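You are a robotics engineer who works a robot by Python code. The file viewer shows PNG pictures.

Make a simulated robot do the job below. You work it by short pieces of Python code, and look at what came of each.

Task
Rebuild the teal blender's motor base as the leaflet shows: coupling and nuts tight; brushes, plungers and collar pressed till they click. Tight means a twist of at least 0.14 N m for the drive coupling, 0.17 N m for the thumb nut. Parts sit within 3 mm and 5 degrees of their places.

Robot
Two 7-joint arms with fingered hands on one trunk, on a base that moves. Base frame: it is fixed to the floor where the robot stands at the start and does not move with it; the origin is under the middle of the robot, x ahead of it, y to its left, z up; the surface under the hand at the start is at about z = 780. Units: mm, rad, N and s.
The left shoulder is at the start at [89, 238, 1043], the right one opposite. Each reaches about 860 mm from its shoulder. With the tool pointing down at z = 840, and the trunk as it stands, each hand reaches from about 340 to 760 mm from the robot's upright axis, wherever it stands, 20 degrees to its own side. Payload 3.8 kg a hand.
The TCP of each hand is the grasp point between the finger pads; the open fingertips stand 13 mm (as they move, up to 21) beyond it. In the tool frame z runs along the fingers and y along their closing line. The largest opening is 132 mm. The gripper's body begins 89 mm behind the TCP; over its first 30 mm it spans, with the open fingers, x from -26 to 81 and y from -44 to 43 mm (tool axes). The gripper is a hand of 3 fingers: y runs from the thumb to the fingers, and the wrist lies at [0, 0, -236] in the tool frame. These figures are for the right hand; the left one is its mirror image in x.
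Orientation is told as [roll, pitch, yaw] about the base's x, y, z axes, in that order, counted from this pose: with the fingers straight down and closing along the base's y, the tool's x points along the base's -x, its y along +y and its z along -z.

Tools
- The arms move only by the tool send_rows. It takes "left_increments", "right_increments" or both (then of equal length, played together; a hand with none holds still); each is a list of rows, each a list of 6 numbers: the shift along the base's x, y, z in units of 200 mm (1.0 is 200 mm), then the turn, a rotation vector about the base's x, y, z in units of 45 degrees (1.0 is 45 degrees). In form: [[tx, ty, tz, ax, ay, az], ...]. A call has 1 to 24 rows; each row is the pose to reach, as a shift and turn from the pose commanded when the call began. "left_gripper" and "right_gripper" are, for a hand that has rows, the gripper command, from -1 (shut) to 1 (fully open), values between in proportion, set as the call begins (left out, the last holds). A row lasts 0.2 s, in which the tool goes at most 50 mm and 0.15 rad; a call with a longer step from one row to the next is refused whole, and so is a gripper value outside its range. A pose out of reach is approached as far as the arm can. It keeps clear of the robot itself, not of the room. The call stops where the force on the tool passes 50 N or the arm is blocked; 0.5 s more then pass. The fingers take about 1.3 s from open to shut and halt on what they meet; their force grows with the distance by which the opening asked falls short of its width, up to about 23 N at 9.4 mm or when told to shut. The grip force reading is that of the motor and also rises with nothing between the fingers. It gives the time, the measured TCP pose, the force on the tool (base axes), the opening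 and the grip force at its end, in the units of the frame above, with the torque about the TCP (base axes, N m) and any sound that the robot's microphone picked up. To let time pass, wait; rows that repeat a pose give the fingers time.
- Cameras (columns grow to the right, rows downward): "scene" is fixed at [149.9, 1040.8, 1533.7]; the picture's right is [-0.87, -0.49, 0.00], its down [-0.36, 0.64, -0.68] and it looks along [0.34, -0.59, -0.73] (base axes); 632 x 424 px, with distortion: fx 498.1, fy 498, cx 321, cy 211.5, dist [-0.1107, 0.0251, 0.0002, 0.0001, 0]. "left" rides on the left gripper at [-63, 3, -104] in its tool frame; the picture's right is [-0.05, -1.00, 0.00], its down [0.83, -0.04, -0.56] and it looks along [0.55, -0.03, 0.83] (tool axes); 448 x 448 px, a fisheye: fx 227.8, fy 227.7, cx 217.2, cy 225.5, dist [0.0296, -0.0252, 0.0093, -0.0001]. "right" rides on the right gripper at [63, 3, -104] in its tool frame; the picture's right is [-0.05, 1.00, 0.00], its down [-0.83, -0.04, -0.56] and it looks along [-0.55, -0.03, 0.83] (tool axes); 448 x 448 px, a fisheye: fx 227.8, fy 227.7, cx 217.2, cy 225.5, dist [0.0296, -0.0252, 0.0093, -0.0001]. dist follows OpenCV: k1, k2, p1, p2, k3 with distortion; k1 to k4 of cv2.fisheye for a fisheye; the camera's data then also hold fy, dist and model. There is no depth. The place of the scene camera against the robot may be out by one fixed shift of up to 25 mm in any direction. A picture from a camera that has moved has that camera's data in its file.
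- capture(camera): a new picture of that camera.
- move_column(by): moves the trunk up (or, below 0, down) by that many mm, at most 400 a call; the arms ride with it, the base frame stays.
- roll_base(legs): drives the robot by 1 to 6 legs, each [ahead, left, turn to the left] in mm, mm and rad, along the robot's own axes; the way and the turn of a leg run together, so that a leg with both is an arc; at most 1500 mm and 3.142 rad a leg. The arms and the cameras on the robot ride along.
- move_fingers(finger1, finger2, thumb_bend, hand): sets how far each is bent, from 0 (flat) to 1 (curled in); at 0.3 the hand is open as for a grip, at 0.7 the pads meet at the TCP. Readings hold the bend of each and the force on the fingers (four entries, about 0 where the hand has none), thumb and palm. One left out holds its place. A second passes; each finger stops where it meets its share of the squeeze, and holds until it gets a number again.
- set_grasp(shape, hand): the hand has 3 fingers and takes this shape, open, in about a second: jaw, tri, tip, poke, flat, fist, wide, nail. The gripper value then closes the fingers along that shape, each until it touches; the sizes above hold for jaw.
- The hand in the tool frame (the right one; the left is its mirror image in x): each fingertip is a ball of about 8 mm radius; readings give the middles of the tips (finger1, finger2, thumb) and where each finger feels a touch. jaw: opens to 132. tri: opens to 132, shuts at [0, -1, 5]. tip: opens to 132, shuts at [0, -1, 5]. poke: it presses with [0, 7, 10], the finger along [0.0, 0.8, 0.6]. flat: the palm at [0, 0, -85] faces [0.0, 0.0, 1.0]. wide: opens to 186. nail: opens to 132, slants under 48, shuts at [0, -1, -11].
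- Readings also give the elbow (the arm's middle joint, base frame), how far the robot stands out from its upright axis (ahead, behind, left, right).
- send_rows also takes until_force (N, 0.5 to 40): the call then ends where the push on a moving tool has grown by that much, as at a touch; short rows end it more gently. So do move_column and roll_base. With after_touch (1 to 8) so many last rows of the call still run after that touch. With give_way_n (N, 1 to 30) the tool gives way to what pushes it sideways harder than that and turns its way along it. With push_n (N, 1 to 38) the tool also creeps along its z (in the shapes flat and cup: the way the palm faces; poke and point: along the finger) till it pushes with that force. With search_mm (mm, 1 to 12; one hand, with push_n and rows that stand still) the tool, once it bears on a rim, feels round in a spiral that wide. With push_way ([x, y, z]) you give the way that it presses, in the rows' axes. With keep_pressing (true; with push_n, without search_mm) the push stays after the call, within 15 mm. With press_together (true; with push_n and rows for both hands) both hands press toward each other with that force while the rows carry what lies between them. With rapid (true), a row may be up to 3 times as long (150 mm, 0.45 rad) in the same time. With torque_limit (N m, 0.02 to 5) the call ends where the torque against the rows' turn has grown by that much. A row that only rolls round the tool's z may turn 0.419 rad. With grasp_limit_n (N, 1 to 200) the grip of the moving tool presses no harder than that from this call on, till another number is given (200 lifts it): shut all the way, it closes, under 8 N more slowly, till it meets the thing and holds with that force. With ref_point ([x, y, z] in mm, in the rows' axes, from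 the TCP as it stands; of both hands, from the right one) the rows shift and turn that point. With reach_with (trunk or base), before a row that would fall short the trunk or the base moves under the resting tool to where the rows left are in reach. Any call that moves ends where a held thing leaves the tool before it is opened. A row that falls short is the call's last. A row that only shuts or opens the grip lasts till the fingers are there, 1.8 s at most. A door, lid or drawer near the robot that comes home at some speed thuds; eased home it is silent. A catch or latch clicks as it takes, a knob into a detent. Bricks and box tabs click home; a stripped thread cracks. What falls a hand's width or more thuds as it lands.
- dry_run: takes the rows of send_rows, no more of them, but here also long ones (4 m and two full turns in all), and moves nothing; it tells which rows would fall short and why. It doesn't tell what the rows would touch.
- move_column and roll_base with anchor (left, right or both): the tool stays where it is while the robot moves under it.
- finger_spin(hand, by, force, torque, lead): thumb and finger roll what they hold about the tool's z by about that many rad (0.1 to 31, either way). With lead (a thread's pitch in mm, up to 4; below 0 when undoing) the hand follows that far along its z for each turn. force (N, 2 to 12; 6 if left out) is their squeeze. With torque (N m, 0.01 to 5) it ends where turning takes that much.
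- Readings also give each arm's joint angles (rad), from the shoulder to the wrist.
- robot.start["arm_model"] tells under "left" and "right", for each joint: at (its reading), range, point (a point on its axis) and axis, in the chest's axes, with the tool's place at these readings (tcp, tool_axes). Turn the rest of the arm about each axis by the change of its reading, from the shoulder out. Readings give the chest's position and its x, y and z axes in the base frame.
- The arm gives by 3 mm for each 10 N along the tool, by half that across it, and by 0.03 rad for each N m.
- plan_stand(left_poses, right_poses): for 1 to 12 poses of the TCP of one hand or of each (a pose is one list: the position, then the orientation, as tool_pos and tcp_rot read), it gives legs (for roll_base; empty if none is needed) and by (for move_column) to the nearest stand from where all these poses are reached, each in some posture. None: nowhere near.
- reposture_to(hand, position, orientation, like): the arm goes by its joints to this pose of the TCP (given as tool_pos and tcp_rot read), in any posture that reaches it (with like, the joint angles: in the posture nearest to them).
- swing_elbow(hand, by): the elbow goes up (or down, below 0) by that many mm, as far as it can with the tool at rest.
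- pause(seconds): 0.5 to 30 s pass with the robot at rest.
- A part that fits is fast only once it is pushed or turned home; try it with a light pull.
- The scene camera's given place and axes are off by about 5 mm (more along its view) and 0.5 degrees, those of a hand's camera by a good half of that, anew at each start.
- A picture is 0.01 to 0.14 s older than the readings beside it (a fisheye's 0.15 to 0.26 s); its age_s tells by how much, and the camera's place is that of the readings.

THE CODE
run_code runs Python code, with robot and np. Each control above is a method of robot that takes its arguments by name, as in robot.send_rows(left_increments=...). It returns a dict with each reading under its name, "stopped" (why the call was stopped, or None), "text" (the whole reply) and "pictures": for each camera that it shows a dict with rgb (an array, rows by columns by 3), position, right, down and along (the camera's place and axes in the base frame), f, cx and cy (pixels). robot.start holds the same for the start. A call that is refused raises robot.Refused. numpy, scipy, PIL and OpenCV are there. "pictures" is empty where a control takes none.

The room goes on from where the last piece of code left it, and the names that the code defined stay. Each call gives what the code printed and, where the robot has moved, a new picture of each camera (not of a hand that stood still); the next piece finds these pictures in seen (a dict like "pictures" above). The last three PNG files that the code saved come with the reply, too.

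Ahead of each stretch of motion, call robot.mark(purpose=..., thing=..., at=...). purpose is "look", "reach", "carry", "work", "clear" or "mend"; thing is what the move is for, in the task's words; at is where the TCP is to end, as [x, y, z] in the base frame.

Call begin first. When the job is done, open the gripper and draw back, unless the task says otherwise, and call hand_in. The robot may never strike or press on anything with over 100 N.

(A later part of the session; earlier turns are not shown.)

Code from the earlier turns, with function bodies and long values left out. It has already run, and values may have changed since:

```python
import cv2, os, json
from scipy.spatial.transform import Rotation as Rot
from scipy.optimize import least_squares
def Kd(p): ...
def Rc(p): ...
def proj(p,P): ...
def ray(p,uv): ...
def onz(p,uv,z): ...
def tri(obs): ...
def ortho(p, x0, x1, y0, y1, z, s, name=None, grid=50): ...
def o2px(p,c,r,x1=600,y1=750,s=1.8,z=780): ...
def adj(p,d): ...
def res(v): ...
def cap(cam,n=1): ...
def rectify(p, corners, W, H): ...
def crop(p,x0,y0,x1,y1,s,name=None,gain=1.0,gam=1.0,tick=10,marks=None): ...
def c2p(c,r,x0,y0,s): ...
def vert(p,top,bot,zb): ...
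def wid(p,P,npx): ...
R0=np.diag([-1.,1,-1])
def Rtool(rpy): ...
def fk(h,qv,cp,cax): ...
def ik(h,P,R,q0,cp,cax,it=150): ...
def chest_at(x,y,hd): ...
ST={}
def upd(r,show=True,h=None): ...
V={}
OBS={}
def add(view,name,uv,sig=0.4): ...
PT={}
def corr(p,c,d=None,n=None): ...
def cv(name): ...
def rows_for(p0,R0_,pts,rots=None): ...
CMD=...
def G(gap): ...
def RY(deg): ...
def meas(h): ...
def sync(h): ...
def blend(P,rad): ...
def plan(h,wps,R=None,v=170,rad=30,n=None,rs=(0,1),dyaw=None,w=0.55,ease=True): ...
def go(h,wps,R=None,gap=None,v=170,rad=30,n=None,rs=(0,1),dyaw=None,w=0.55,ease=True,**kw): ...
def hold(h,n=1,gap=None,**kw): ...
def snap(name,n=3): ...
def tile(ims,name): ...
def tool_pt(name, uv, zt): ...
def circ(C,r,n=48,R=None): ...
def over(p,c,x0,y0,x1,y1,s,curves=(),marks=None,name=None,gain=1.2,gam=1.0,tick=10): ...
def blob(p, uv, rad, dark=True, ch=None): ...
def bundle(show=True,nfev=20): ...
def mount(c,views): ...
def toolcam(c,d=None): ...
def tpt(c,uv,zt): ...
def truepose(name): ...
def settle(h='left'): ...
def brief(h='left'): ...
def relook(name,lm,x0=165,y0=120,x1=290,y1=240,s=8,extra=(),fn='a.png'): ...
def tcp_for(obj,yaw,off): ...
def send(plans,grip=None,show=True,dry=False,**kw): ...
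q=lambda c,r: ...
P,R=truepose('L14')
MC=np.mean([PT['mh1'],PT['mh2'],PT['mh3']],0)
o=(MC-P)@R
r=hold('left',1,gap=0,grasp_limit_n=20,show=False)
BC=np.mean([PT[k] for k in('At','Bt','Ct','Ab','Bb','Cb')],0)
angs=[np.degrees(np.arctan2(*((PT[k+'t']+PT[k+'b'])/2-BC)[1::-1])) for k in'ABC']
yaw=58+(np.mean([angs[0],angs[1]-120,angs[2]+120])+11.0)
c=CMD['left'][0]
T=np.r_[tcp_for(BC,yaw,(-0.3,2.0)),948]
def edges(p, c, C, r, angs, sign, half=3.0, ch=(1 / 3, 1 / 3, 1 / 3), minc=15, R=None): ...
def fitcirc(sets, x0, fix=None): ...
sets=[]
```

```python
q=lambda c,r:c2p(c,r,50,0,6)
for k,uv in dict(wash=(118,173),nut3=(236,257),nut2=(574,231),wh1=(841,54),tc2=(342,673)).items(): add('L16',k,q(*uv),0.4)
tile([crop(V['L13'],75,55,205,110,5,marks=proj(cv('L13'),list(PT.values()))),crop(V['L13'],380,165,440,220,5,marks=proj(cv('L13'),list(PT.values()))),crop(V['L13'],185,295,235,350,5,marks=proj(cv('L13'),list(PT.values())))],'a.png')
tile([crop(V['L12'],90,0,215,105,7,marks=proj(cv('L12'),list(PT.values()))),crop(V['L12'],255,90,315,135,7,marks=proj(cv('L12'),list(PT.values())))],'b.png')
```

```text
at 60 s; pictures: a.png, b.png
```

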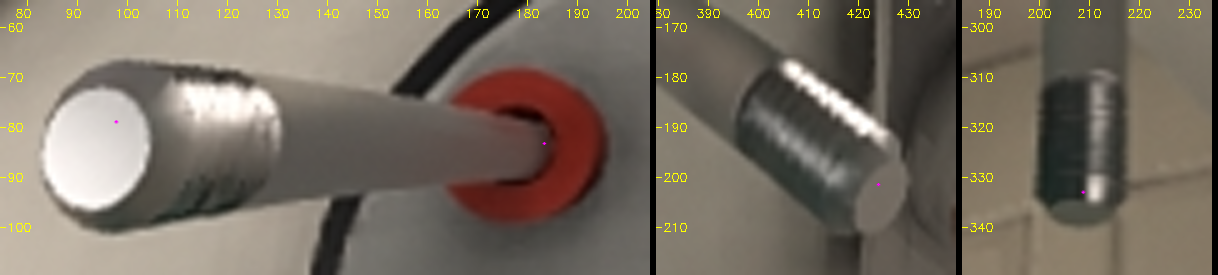

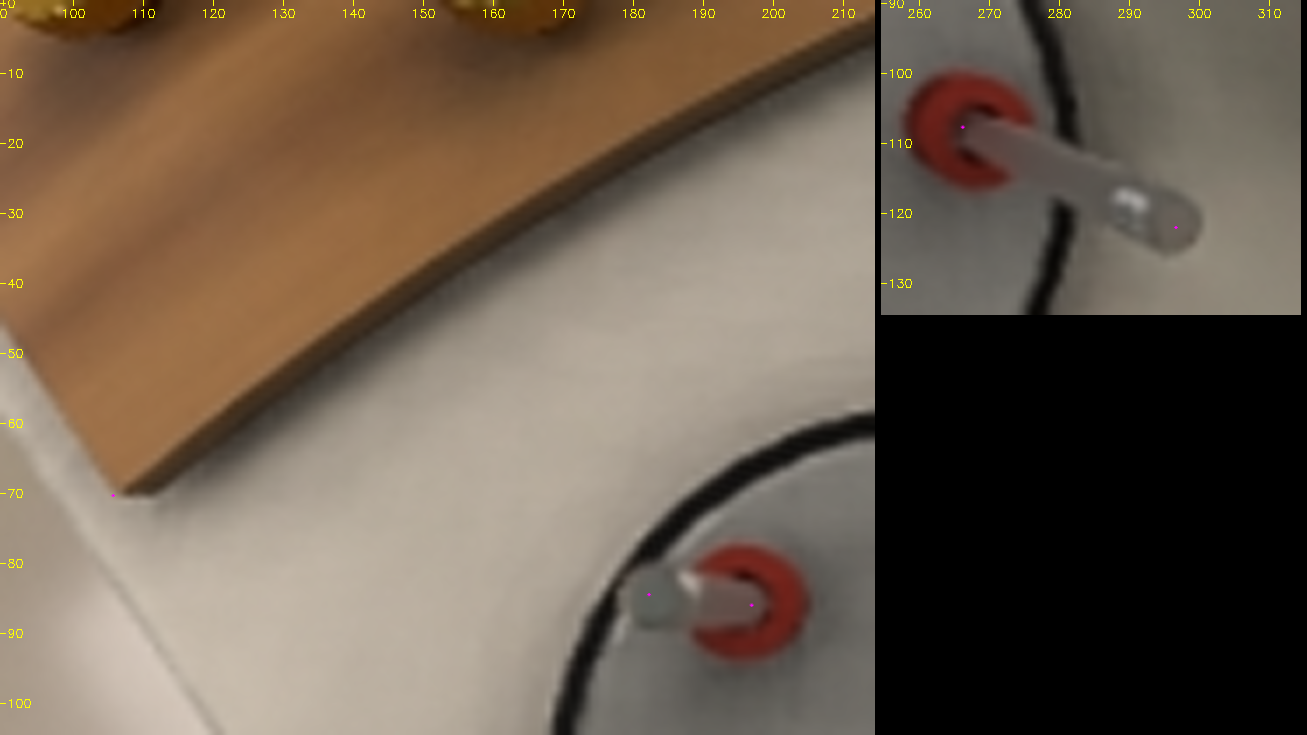

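```python
add('L13','Bt',(93.8,84.3),0.6); add('L13','At',(424.3,202.6),0.7); add('L13','Ct',(208.5,337.0),0.6)
add('L12','Bt',(182.4,84.9),0.4); add('L12','At',(296.3,121.3),0.4); add('L12','tc2',(106.6,70.3),0.4)
for k in('At','Bt','Ct'):
    for v in('S0','L0'): OBS[k][v]=(OBS[k][v][0],2.0)
bundle(['At','Bt','Ct','Ab','Bb','Cb','tc2','wash'])
RT=np.array([PT[k] for k in('At','Bt','Ct')]); BC=RT.mean(0); print(BC,np.linalg.norm((RT-BC)[:,:2],axis=1),np.degrees(np.arctan2((RT-BC)[:,1],(RT-BC)[:,0])))
for v,an in(('L12',np.arange(0,360,6)),('L16',np.arange(-35,125,3))):
    e=edges(V[v],cv(v),np.r_[BC[:2],800.5],54.5,an,-1,half=2.2,minc=12); print(v,len(e),fitcirc([(cv(v),e)],[*BC[:2],800.5,54.5],{2:800.5}),fitcirc([(cv(v),e)],[*BC[:2],800.5,54.5],{2:800.5,3:54.55}))
# motor model
MC=np.mean([PT['mh1'],PT['mh2'],PT['mh3']],0)
def pol(r,a,z): return np.array([r*np.cos(np.radians(a)),r*np.sin(np.radians(a)),z])
MM=dict(mh1=pol(41,0,0),mh3=pol(41,120,0),mh2=pol(41,240,0),bh1=pol(18.05,30,36),bh2=pol(18.05,210,36),top=pol(0,0,79.7))
print([np.degrees(np.arctan2(*(PT[k]-MC)[1::-1])) for k in('mh1','bh1','bh2')],[PT[k]-MC for k in('bh1','bh2','mshaft')])
def fitpose(cam,model,ob,P0,R0_,sig=None,prior=None):
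    ks=list(ob)
    def res(x):
        R=Rot.from_rotvec(x[3:]).as_matrix()@R0_
        r=((proj(cam,np.array([model[k] for k in ks])@R.T+P0+x[:3])-np.array([ob[k] for k in ks]))/0.4).ravel()
        return r if prior is None else np.r_[r,x/np.array(prior)]
    s=least_squares(res,np.zeros(6),x_scale=[1,1,1,.01,.01,.01]); return P0+s.x[:3],Rot.from_rotvec(s.x[3:]).as_matrix()@R0_,s.fun
P15,R15=truepose('L15'); Pm0=(MC-P15)@R15; Rm0=R15.T@Rot.from_euler('z',-11,degrees=True).as_matrix()
o15=dict(mh3=(165.8,152.8),mh1=(275.0,175.4),bh1=(238.2,199.4),bh2=(193.0,241.4),top=(213,286.5))
o16=dict(mh3=(165.4,152.4),mh1=(273.2,174.4),bh1=(238.6,199.8),bh2=(192.8,241.4),top=(215.8,286.5))
for o in(o15,o16):
    Pm,Rm,f=fitpose(toolcam('L'),MM,o,Pm0,Rm0,prior=[3,3,0.7,.05,.05,.05]); print(Pm,Pm0,np.degrees(Rot.from_matrix(Rm@Rm0.T).as_rotvec()),f)
P16,R16=truepose('L16'); print(P16,np.degrees(Rot.from_matrix(R16@R0.T).as_euler('xyz')))
H=np.array([MM[k] for k in('mh1','mh3','mh2')])+[0,0,-4]; HW=(H@Rm.T+Pm)@R16.T+P16; print(HW,RT,RT-HW)
```

```text
L [-0.34  0.33 -4.2 ] [-0.16 -0.09 -0.2 ]
R [ 0.82 -1.13 -4.44] [ 0.06  0.08 -0.03]
S [-0.83  1.59 19.61] [-0.25 -0.19  0.23]
rms 0.4281803547251704
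Ab [458.19 504.24 800.83] {'L0': [-0.2, 0.1], 'R0': [0.0, 0.2], 'S0': [-0.8, 0.5], 'L1': [-0.1, 0.1], 'R1': [0.2, 0.2], 'L6': [-0.1, 0.1], 'L8': [0.5, 0.2]}
Bb [415.89 561.48 801.31] {'L0': [-0.3, 0.3], 'R0': [0.2, -0.1], 'S0': [-0.6, -0.4], 'L1': [0.2, 0.1], 'R1': [-0.4, -0.2], 'L3': [-0.8, -0.3], 'L6': [0.2, 0.3]}
Cb [387.57 496.49 800.45] {'L0': [-0.2, 0.2], 'R0': [0.0, -0.0], 'S0': [-0.2, -0.0], 'L1': [-0.3, 0.2], 'R1': [0.1, 0.1], 'L6': [0.1, 0.1], 'L12': [0.4, -0.1]}
At [458.09 504.29 897.23] {'L0': [0.2, 0.0], 'S0': [-0.0, -0.7], 'L1': [-0.1, -0.3], 'R1': [0.3, 0.1], 'L6': [-0.3, -0.3], 'L13': [-0.2, 0.3], 'L12': [0.1, 0.1]}
Bt [415.57 561.29 897.6 ] {'L0': [0.5, 0.1], 'S0': [0.5, -1.7], 'L1': [0.1, 0.2], 'R1': [-0.1, 0.1], 'L6': [-0.2, 0.5], 'L13': [0.1, -0.2], 'L12': [-0.0, 0.1]}
Ct [387.65 496.56 897.69] {'L0': [0.1, -0.3], 'S0': [1.2, -1.9], 'L1': [0.4, -0.2], 'R1': [-0.0, -0.3], 'L13': [-0.1, -0.1]}
wash [403.19 758.1  797.47] {'S0': [0.2, 0.2], 'L1': [0.0, -0.1], 'L2': [0.1, 0.2], 'L3': [0.1, -0.0], 'L6': [-0.1, -0.0], 'L16': [0.1, -0.3]}
tc2 [356.06 642.13 794.29] {'L1': [-0.1, -0.6], 'L0': [0.3, -0.0], 'S0': [0.0, -0.0], 'L16': [0.1, 0.3], 'L12': [-0.2, -0.2]}
[420.44 520.71 897.51] [41.08 40.87 40.72] [ -23.57   96.83 -143.62]
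L12 56 (array([420.61, 521.34, 800.5 ,  54.75]), np.float64(0.3367153575533404)) (array([420.62, 521.39, 800.5 ,  54.55]), np.float64(0.3880810414794951))
L16 52 (array([420.77, 521.17, 800.5 ,  55.18]), np.float64(0.15237313001872668)) (array([421.34, 521.67, 800.5 ,  54.55]), np.float64(0.25571377978208953))
[np.float64(-10.63562132553621), np.float64(18.911083997694398), np.float64(-160.7632748204263)] [array([17.17,  5.88, 36.23]), array([-16.98,  -5.93,  35.65]), array([ 0.14,  0.05, 79.64])]
[ 0.35  2.05 28.68] [ 1.42  1.48 28.08] [-0.03 -0.47  0.24] [-0.51 -0.28  0.28 -0.37  0.71  0.53 -0.27  0.8  -0.21 -0.49 -0.35  0.19  0.86 -0.01 -0.16  0.08]
[ 0.29  2.77 29.36] [ 1.42  1.48 28.08] [-1.36 -1.13  0.75] [-1.73 -0.2   1.22  0.92  0.29 -0.24  0.37  0.05 -0.12 -0.09 -0.38  0.43  1.84 -0.47 -0.4   0.26]
[421.59 518.52 948.95] [-0.11  0.14 45.36]
[[456.76 503.43 914.95]
 [415.34 561.08 916.92]
 [386.09 496.4  914.88]] [[458.09 504.29 897.23]
 [415.57 561.29 897.6 ]
 [387.65 496.56 897.69]] [[  1.33   0.85 -17.72]
 [  0.24   0.21 -19.32]
 [  1.56   0.15 -17.2 ]]
at 60 s; pictures: none, as the robot has not moved
```

```python
def align2d(A,B):
    # turn (deg) and shift taking points A to B in the plane
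    a=A[:,:2]-A[:,:2].mean(0); b=B[:,:2]-B[:,:2].mean(0)
    return np.degrees(np.arctan2((a[:,0]*b[:,1]-a[:,1]*b[:,0]).sum(),(a*b).sum())),B[:,:2].mean(0)-A[:,:2].mean(0)
for zz in(0,-1.5,-2.5):
    M2=dict(MM); M2['mh1']=pol(41,0,zz); M2['mh3']=pol(41,120,zz)
    Pm,Rm,f=fitpose(toolcam('L'),M2,o16,Pm0,Rm0,prior=[3,3,0.7,.05,.05,.05])
    HW=(H@Rm.T+Pm)@R16.T+P16; print(zz,Pm,np.degrees(Rot.from_matrix(Rm@Rm0.T).as_rotvec()),align2d(HW,RT),np.sqrt(np.mean(f**2)))
k=toolcam('L'); T2=lambda X:X@Rm.T+Pm
cur=[T2(circ(pol(41,a,z),3.6,24)) for a in(0,120) for z in(0,-4)]
rods=[(np.r_[[[*r[:2]+s*2.5*np.cross(np.r_[r[:2]-cv('L16')['position'][:2],0],[0,0,1])[:2]/np.linalg.norm(r[:2]-cv('L16')['position'][:2]),z] for z in np.arange(815,870,3) for s in(-1,1)]]-P16)@R16 for r in RT[:2]]
tile([over(V['L16'],k,155,110,200,165,13,curves=cur+rods),over(V['L16'],k,238,125,285,185,13,curves=cur+rods)],'a.png')
```

```text
0 [ 0.29  2.77 29.36] [-1.36 -1.13  0.75] (np.float64(0.8674746612418264), array([1.04, 0.4 ])) 0.7826506482437229
-1.5 [ 0.55  2.71 28.95] [-1.27 -0.55  0.69] (np.float64(0.8090236947844296), array([1.21, 0.67])) 0.5507174510123155
-2.5 [ 0.72  2.67 28.67] [-1.22 -0.17  0.66] (np.float64(0.7747792624063834), array([1.32, 0.84])) 0.6806213088407234
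at 60 s; pictures: a.png
```

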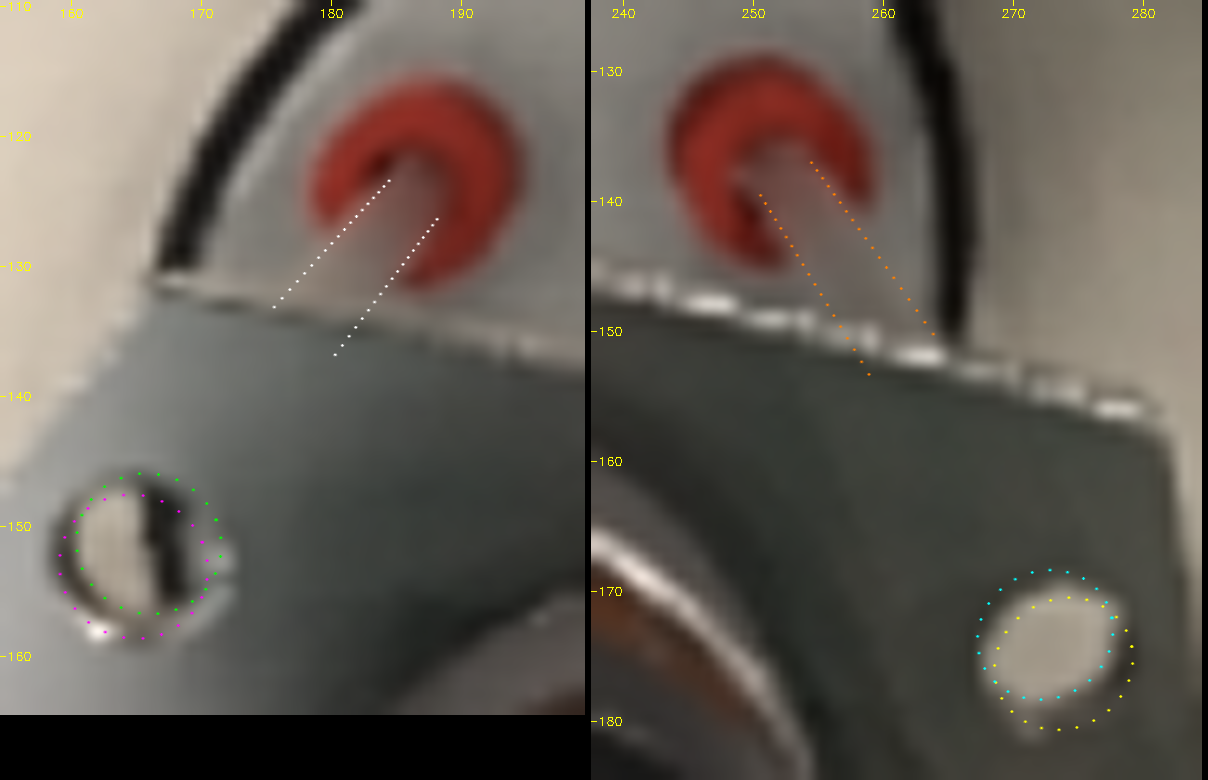

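```python
xy=CMD['left'][0][:2]+[1.2,0.65]; yaw=yaw+0.8
r=go('left',[[*xy,938],[*xy,918]],R=RY(yaw),rs=(0,0.35),n=8,ease=False,rad=3,until_force=4,show=False); brief(); print(ST['left_moment'])
```

```text
left [424.1, 519.4, 917.2] cmd [423.02 519.87 918.  ] F [0.1, -0.2, -5.6] gap 45.9 ff [9.2, 9.9, 0.0, 0.1, 18.1, 0.0] stop None t 61.8
[0.02, -0.02, -0.01]
at 62 s; pictures: scene, left
```

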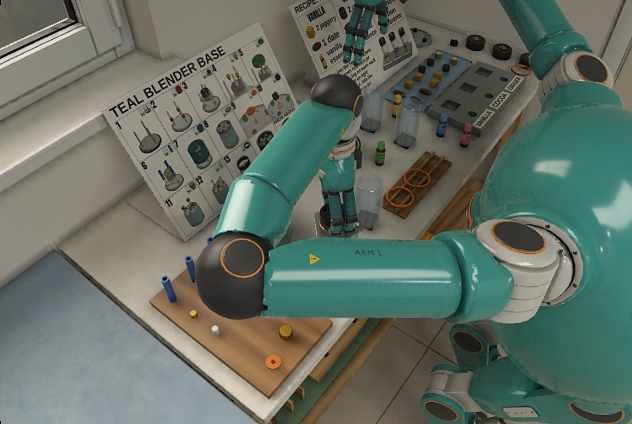

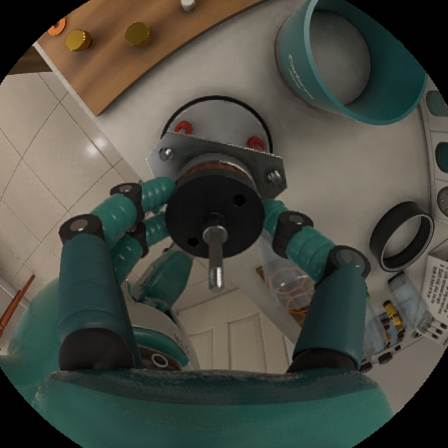

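```python
r=go('left',[[*xy,843]],n=15,ease=False,until_force=6,show=False); brief(); print(ST['left_moment'])
settle(); print(ST['left_mean force']); snap('L17'); over(V['L17'],cv('L17'),100,110,340,330,4,marks=[PT[k] for k in('At','Bt','Ct')],name='a.png',gain=1.4)
```

```text
left [423.5, 518.7, 848.6] cmd [423.02 519.87 848.59] F [0.1, -0.4, -3.1] gap 45.8 ff [9.4, 10.0, 0.0, 0.1, 18.7, 0.0] stop stopped in row 15 (left hand): the force on the tool changed by as much as was asked; the commanded pose now lies on the row's line, as far along as the tool got t 65.5
[-0.05, -0.06, -0.01]
[0.31, -0.08, -3.28]
at 66 s; pictures: scene, left, a.png
```

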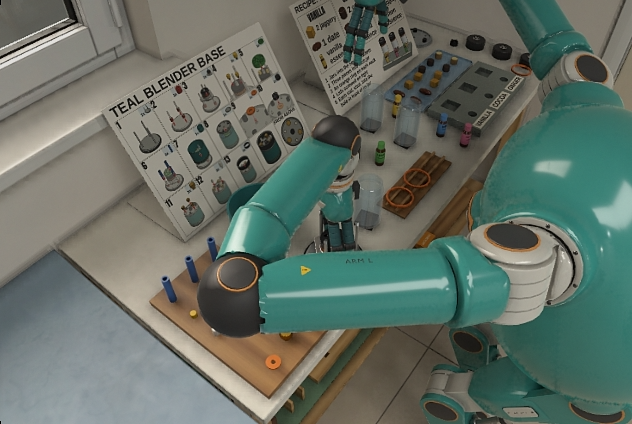

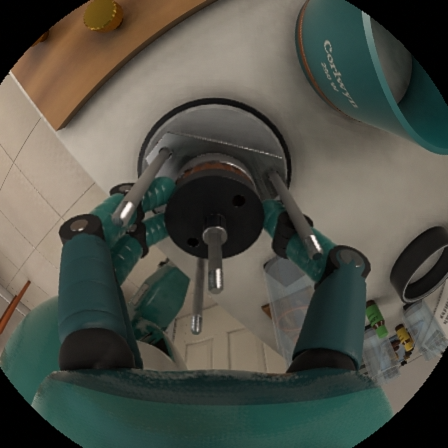

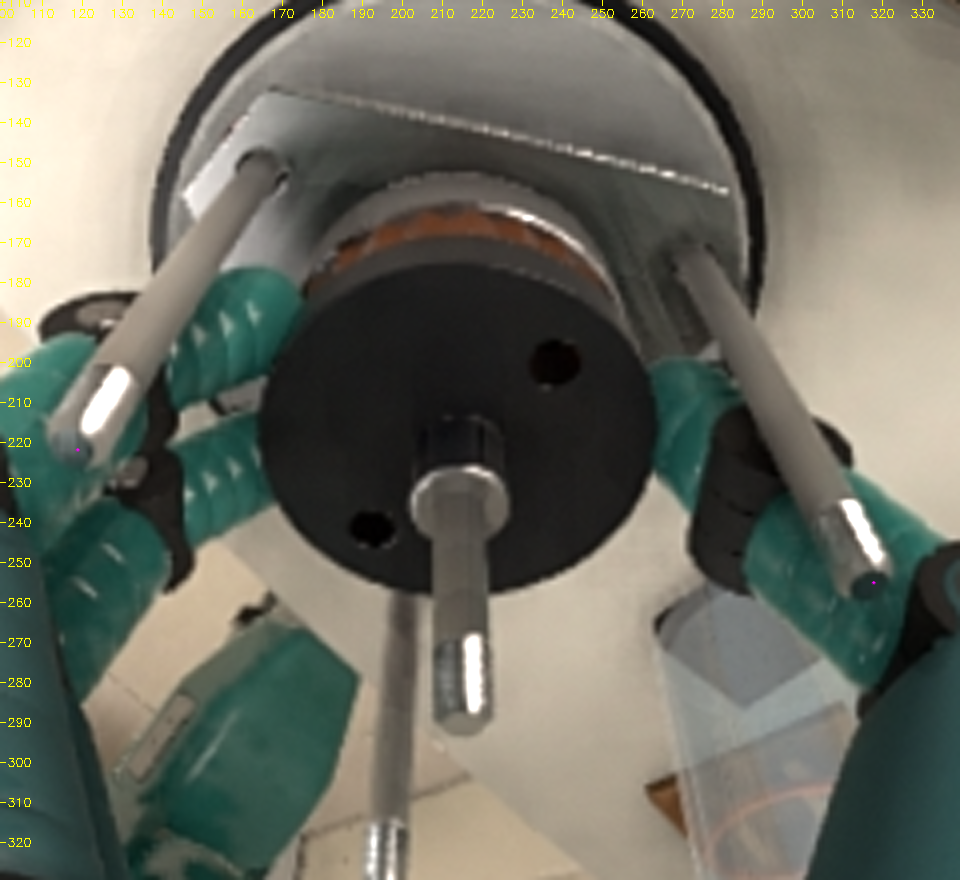

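```python
robot.mark(purpose='clear',thing='motor',at=[*xy,930])
go('left',[[*xy,847.2]],n=2,show=False); brief()
hold('left',1,gap=58,show=False); brief()
snap('L18',2)
c=CMD['left'][0]; T=np.r_[tcp_for(PT['yel2'],-19,(0,4.0)),824]
robot.mark(purpose='reach',thing='brush',at=[T[0],T[1],808.5])
go('left',[[c[0],c[1],900]],v=110,n=3,ease=False,show=False)
go('left',[[c[0],c[1],940],[T[0],T[1],905],T],R=RY(-19),rs=(0.08,0.8),rad=[24,50],show=False,v=180,w=0.72,gap=22); settle(); brief()
snap('L19'); over(V['L19'],cv('L19'),150,130,290,260,7,marks=list(PT.values()),name='a.png')
over(V['L18'],cv('L18'),100,110,340,345,4,marks=[PT[k] for k in('At','Bt','Ct')],name='b.png',gain=1.4)
```

```text
left [423.7, 518.7, 848.2] cmd [423.02 519.87 847.2 ] F [-0.6, 0.5, -0.6] gap 45.8 ff [9.6, 10.1, 0.0, 0.1, 18.3, 0.0] stop None t 66.6
  left [423.8, 518.8, 848.3] cmd [423.02 519.87 847.2 ] F [1.0, 0.8, -0.4] gap 58.0 ff [0.0, 0.0, 0.0, 0.1, 0.0, 0.0] stop None t 68.0
  left [570.6, 749.8, 822.9] cmd [571.42 750.76 824.  ] F [0.2, -0.6, -0.2] gap 23.2 ff [0.0, 0.0, 0.0, 0.1, 0.0, 0.1] stop None t 72.9
at 73 s; pictures: scene, left, a.png, b.png
```

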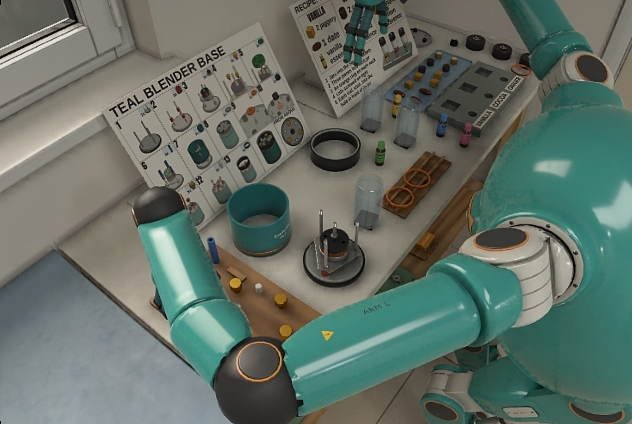

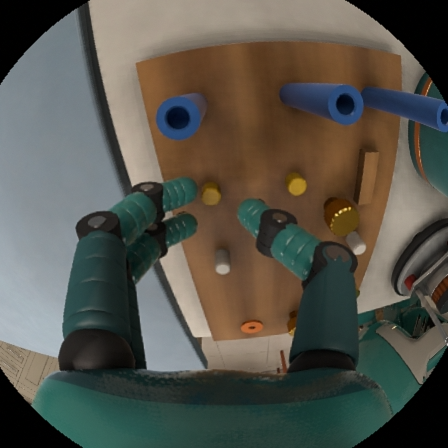

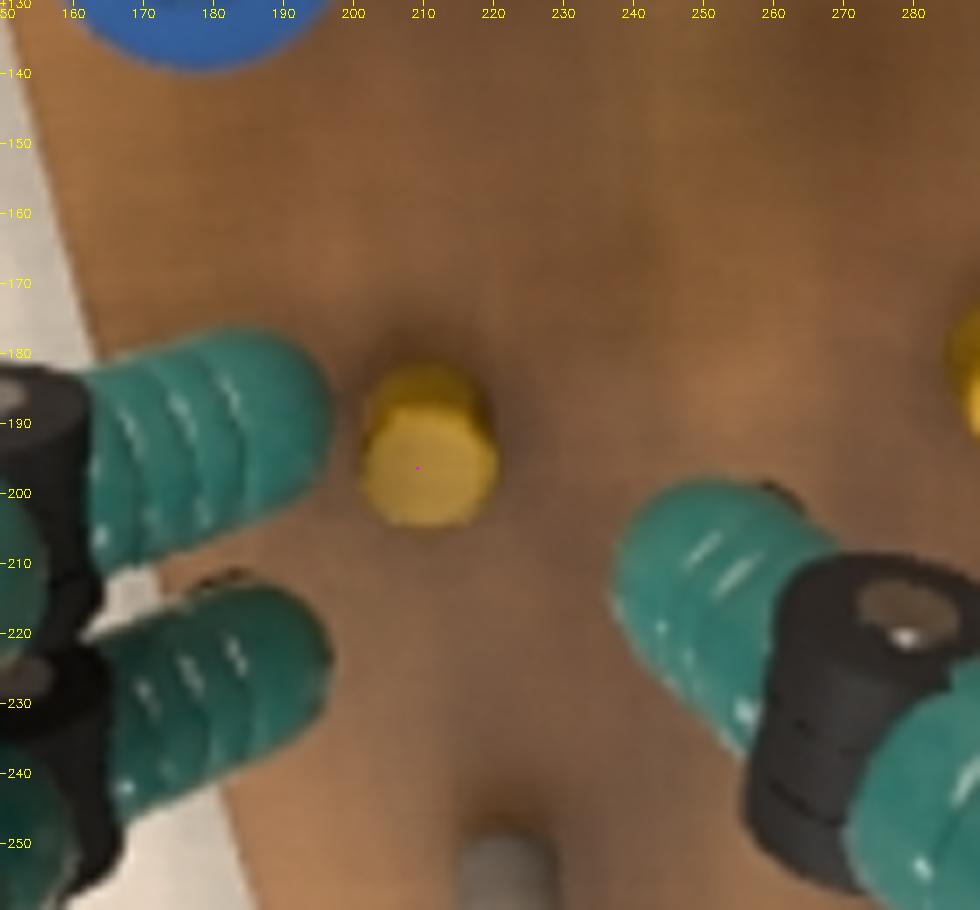

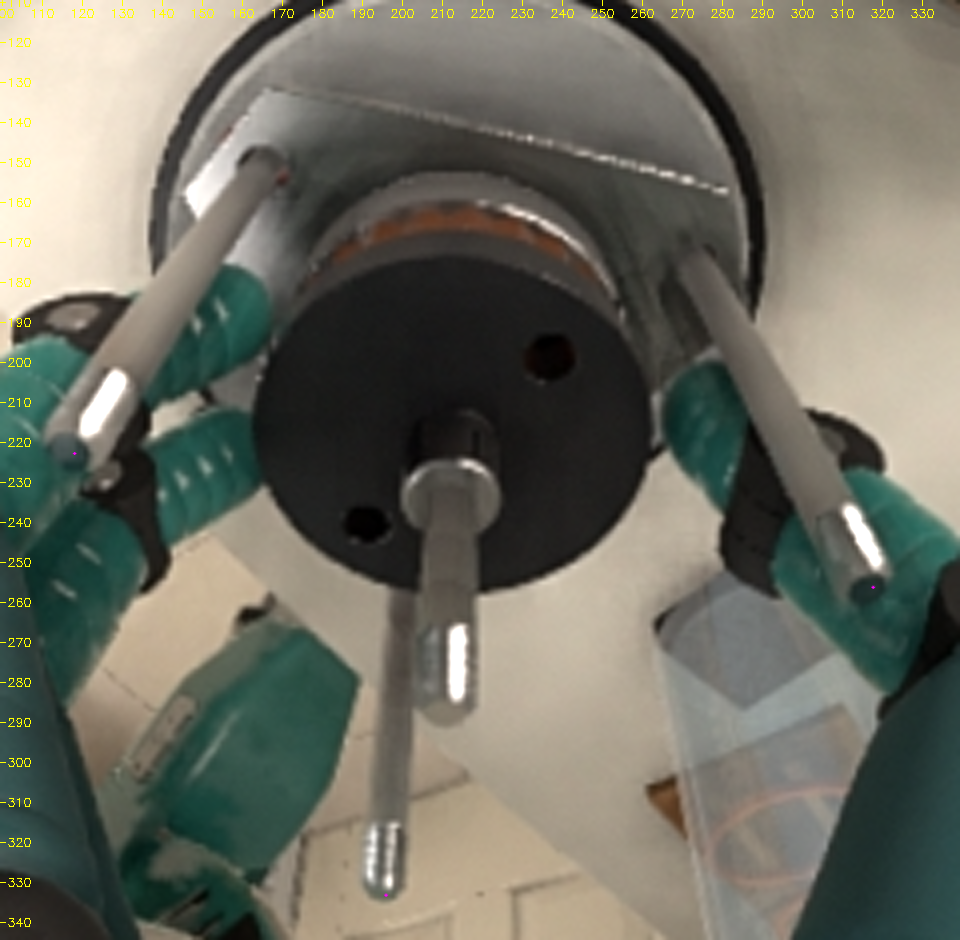

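```python
add('L18','Bt',(117.0,222.3),0.6); add('L18','At',(315.8,256.7),0.6); add('L18','Ct',(195.3,332.0),0.6)
add('L19','yel2',c2p(428,469,150,130,7),0.3)
u,d=blob(V['L19'],(177,117),17,ch=[0,0,1]); add('L19','blue3',u,0.5); u2,d2=blob(V['L19'],(345,104),14,ch=[0,0,1]); add('L19','blue2',u2,0.5); print(u,d,u2,d2)
bundle(['At','Bt','Ct','yel2','blue2','blue3'])
P18,R18=truepose('L18')
Pm,Rm,f=fitpose(toolcam('L'),MM,dict(bh1=(237.0,198.9),bh2=(191.3,240.3),top=(210.8,284.5)),Pm0,Rm0,prior=[3,3,1,.01,.01,.05])
MW={k:(MM[k]@Rm.T+Pm)@R18.T+P18 for k in MM}; print(MW,f)
P,R=truepose('L19'); o=(PT['yel2']-P)@R; print(P,o)
T=CMD['left'][0]+RY(-19)@np.array([o[0]-0.2,o[1]-4.0,0]); 
r=go('left',[[T[0],T[1],815],[T[0],T[1],806.5]],n=5,ease=False,rad=3,until_force=2,show=False); brief(); print(r.get('left_touch'),r['left_fingertips'])
```

```text
[177.14 117.47] 23.61897032936997 [344.71 103.92] 19.443406118552087
L [-0.42  0.2  -4.17] [-0.22 -0.09 -0.19]
R [ 0.77 -1.31 -4.44] [ 0.07  0.09 -0.02]
S [-0.61  1.42 19.39] [-0.25 -0.16  0.22]
rms 0.4302209083290239
At [457.84 504.38 897.24] {'L0': [0.1, 0.1], 'S0': [-0.0, -0.7], 'L1': [-0.0, -0.2], 'R1': [0.4, 0.1], 'L6': [-0.4, -0.2], 'L13': [-0.1, 0.6], 'L12': [0.1, 0.1], 'L18': [0.1, -0.4]}
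Bt [415.37 561.38 897.27] {'L0': [0.6, 0.2], 'S0': [0.4, -1.6], 'L1': [-0.1, 0.3], 'R1': [-0.1, 0.1], 'L6': [-0.3, 0.4], 'L13': [-0.0, -0.2], 'L12': [-0.0, 0.1], 'L18': [0.2, 0.1]}
Ct [387.48 496.52 897.43] {'L0': [0.2, -0.3], 'S0': [1.2, -1.9], 'L1': [0.3, -0.2], 'R1': [-0.1, -0.3], 'L13': [-0.0, -0.4], 'L18': [-0.2, 0.5]}
blue2 [621.12 692.47 858.83] {'S0': [-0.1, -0.0], 'L10': [-0.1, 0.0], 'L19': [-0.0, -0.1]}
blue3 [628.35 747.07 858.77] {'S0': [-0.1, -0.1], 'L10': [-0.1, -0.0], 'L19': [0.0, -0.1]}
yel2 [572.52 754.38 804.37] {'S0': [0.2, 0.1], 'L2': [0.1, 0.0], 'L3': [-0.1, -0.1], 'L10': [0.3, 0.0], 'L19': [-0.0, 0.1]}
{'mh1': array([458.42, 504.65, 819.49]), 'mh3': array([416.75, 562.16, 819.56]), 'mh2': array([387.79, 497.32, 819.25]), 'bh1': array([438.83, 523.11, 855.49]), 'bh2': array([402.92, 519.39, 855.37]), 'top': array([420.74, 521.1 , 899.13])} [ 0.42 -0.42 -0.27  0.63 -0.12 -0.   -0.4   0.48  1.03  0.02 -0.31  0.33]
[570.59 750.1  823.81] [-0.49  4.7  19.43]
  left [572.4, 749.7, 807.3] cmd [572.31 751.2  807.3 ] F [-0.7, 0.4, 0.8] gap 23.3 ff [0.8, 0.0, 0.0, 0.0, 0.1, 0.0] stop stopped in row 5 (left hand): the force on the tool changed by as much as was asked; the commanded pose now lies on the row's line, as far along as the tool got t 74.7
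[[-10.8, 18.3, 14.2], None, None] [[-11.6, 18.8, 5.4], [12.0, 18.1, 4.9], [-0.1, -20.2, 3.4]]
at 75 s; pictures: scene, left
```

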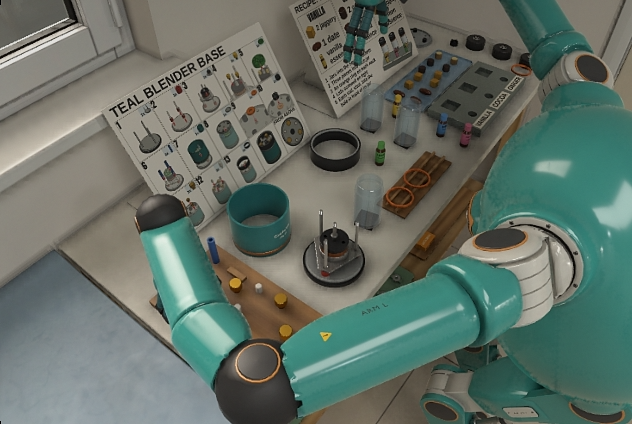

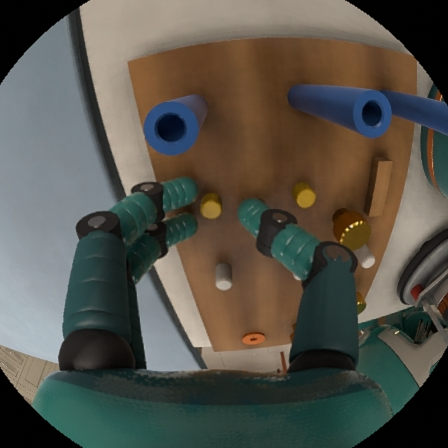

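```python
r=hold('left',1,gap=0,grasp_limit_n=8,show=False); brief(); print(r.get('left_touch'),r['left_fingertips'])
snap('L20',2); crop(V['L20'],180,170,250,240,12,'a.png',gain=1.5)
```

```text
left [572.4, 749.7, 807.1] cmd [572.31 751.2  807.3 ] F [0.2, -0.5, -0.2] gap 3.5 ff [3.3, 1.8, 0.0, 0.1, 4.7, 0.0] stop None t 76.4
[[-6.3, 5.9, 5.1], [6.1, 5.4, 4.4], [1.0, -3.3, 5.0]] [[-12.3, 8.0, 4.8], [11.5, 6.0, 3.7], [-0.2, -9.0, 2.5]]
at 76 s; pictures: scene, left, a.png
```

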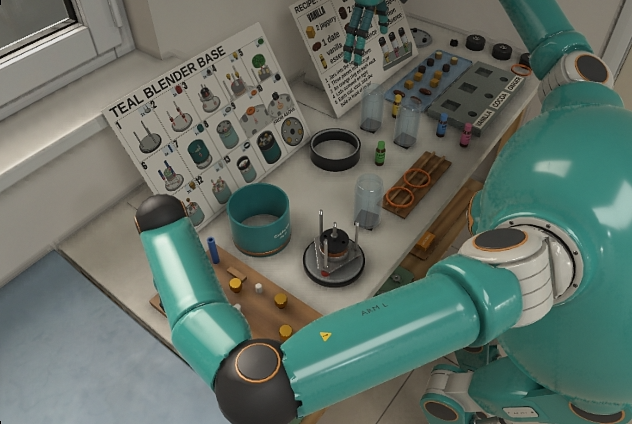

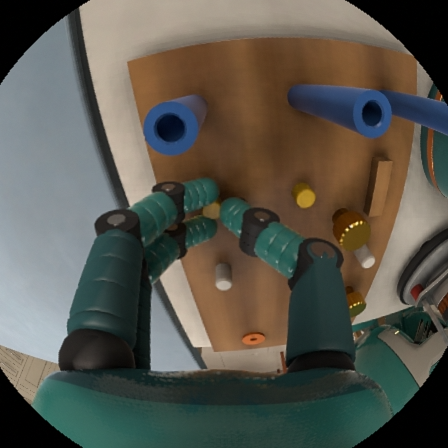

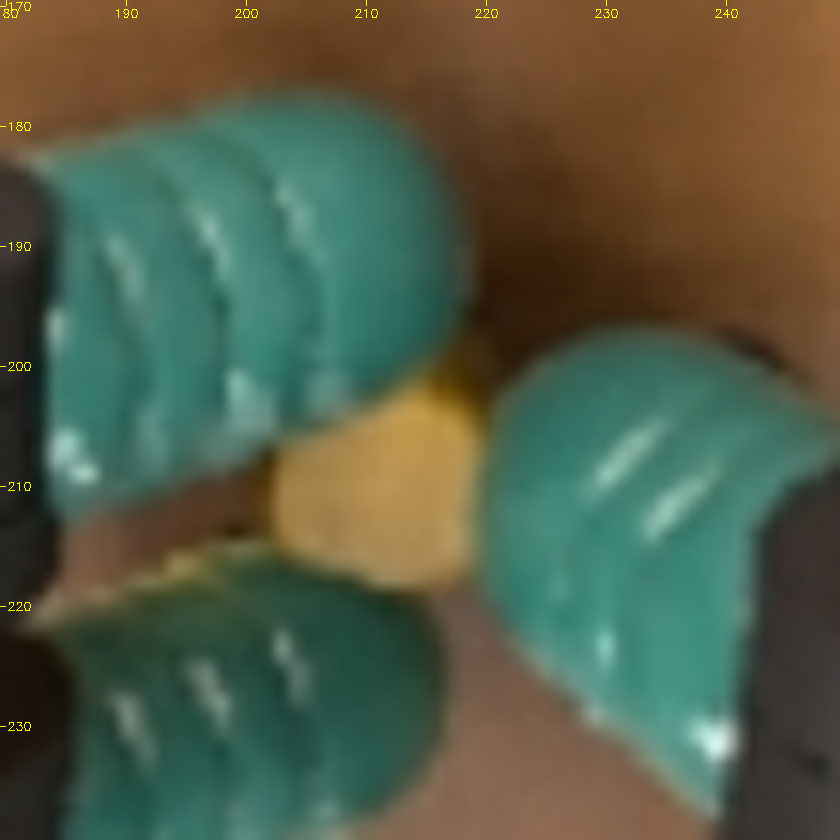

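```python
T=np.r_[tcp_for(MW['bh1'],-19,(0.3,3.5)),895]
robot.mark(purpose='carry',thing='brush',at=[T[0],T[1],869])
c=CMD['left'][0]
r=go('left',[[c[0],c[1],815]],n=3,show=False); brief(); print(r.get('left_touch'),r['left_fingertips']); settle(); brief()
snap('L21',2); tile([crop(V['L20'],180,170,250,240,9,gain=1.5),crop(V['L21'],180,170,250,240,9,gain=1.5)],'a.png')
```

```text
left [574.0, 750.3, 816.1] cmd [572.31 751.2  815.  ] F [-0.3, 0.0, 0.3] gap 4.0 ff [2.9, 1.6, 0.0, 0.0, 3.6, 0.0] stop None t 77.3
[[-5.6, 4.2, 5.0], [5.9, 4.3, 4.6], [0.5, -3.8, 4.8]] [[-12.3, 8.0, 4.8], [12.6, 8.0, 3.2], [0.1, -9.6, 3.1]]
  left [574.0, 750.4, 816.1] cmd [572.31 751.2  815.  ] F [0.1, 1.0, -0.4] gap 4.0 ff [2.9, 1.6, 0.0, 0.0, 3.7, 0.1] stop None t 77.8
at 78 s; pictures: scene, left, a.png
```

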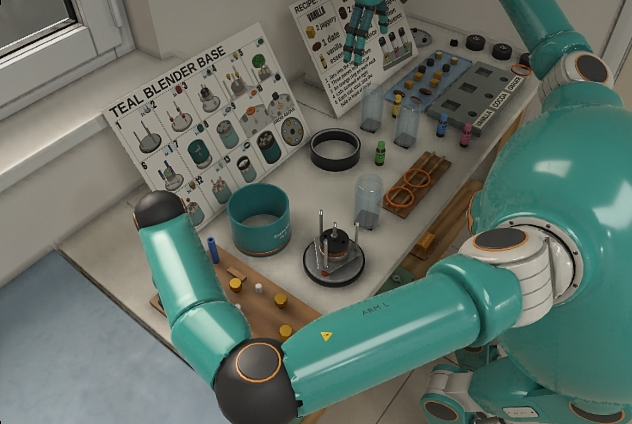

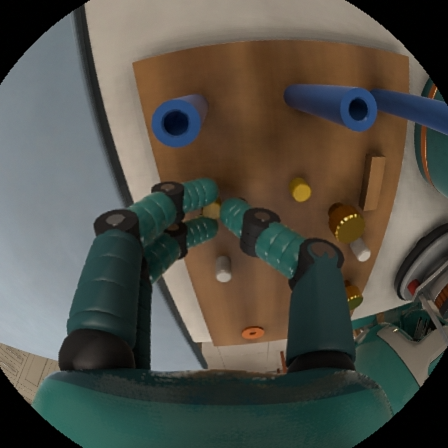

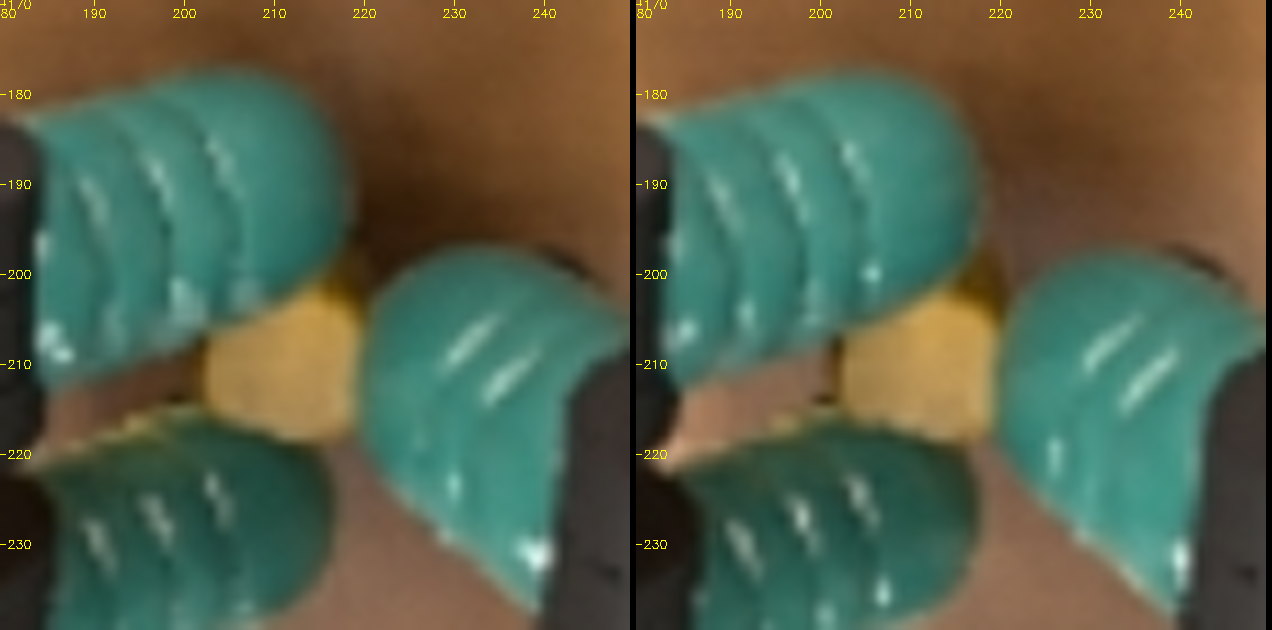

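```python
c=CMD['left'][0]
r=go('left',[[c[0],c[1],835]],n=4,show=False); brief(); print(r.get('left_touch'),r['left_fingertips']); settle(); brief()
snap('L22',2); snap('S2',2); snap('R5',2)
tile([crop(V['L21'],180,170,250,240,9,gain=1.5),crop(V['L22'],180,170,250,240,9,gain=1.5)],'a.png')
```

```text
left [572.6, 749.8, 835.0] cmd [572.31 751.2  835.  ] F [-0.9, 0.0, 0.5] gap 4.0 ff [2.9, 1.7, 0.0, 0.0, 3.6, 0.1] stop None t 78.9
[[-6.4, 5.3, 5.1], [6.2, 3.4, 4.6], [0.5, -3.2, 5.0]] [[-12.3, 8.0, 4.8], [11.7, 6.6, 3.7], [0.1, -9.6, 3.1]]
  left [572.6, 750.1, 834.8] cmd [572.31 751.2  835.  ] F [0.6, -0.5, 0.0] gap 4.0 ff [2.8, 1.6, 0.0, 0.0, 3.8, 0.0] stop None t 79.4
at 79 s; pictures: scene, left, a.png
```

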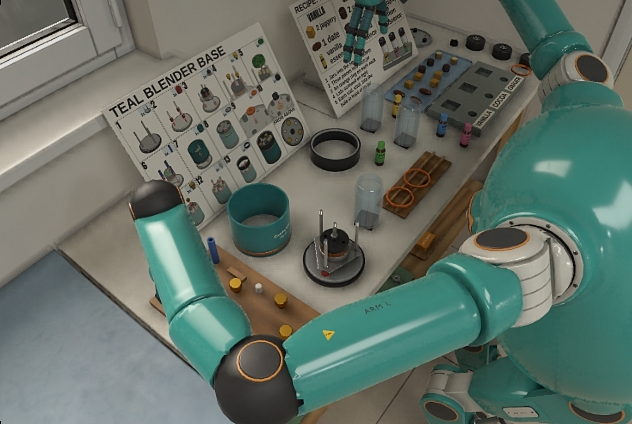

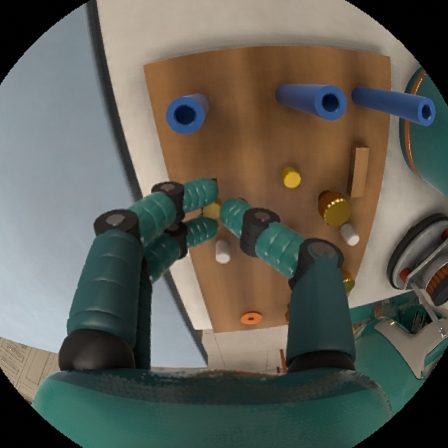

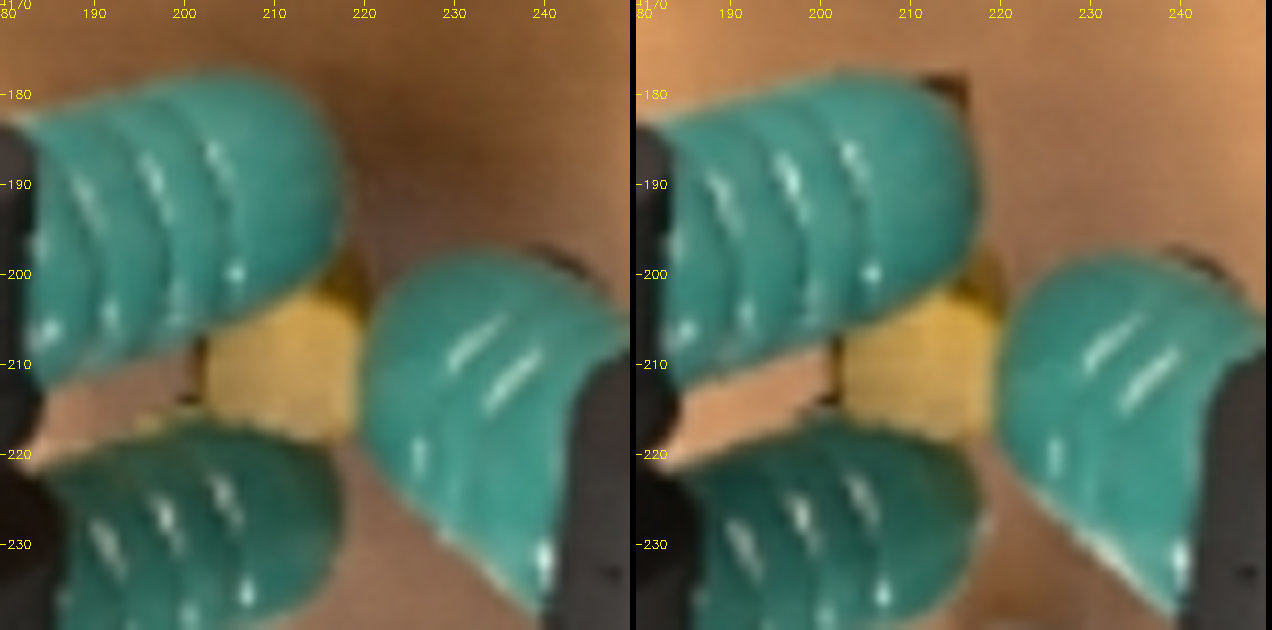

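```python
c=CMD['left'][0]; T=np.r_[tcp_for(MW['bh1'],-19,(0.3,3.5)),925]
go('left',[[c[0],c[1],935],T],rad=80,show=False,v=130); settle(); brief(); print(ST.get('left_touch'))
snap('L23'); k=toolcam('L')
over(V['L23'],cv('L23'),150,110,290,260,7,marks=[MW['bh1'],MW['bh2'],MW['top'],PT['At'],PT['Bt'],PT['Ct']],name='a.png',gain=1.5,curves=[circ((MW['bh1']+MW['bh2'])/2,26,96)])
over(V['L23'],k,190,185,235,230,18,curves=[circ([0.6,3.6,4.3],6.05),circ([0.6,3.6,14.3],6.05)],name='b.png',gain=1.5,tick=5)
```

```text
left [437.5, 518.5, 926.0] cmd [437.97 519.71 925.  ] F [0.1, 0.9, -1.4] gap 4.0 ff [3.0, 1.8, 0.1, 0.0, 3.5, 0.0] stop None t 83.6
[[-6.2, 5.2, 5.3], [7.3, 4.1, 4.3], [1.2, -3.2, 5.1]]
at 84 s; pictures: scene, left, a.png, b.png
```

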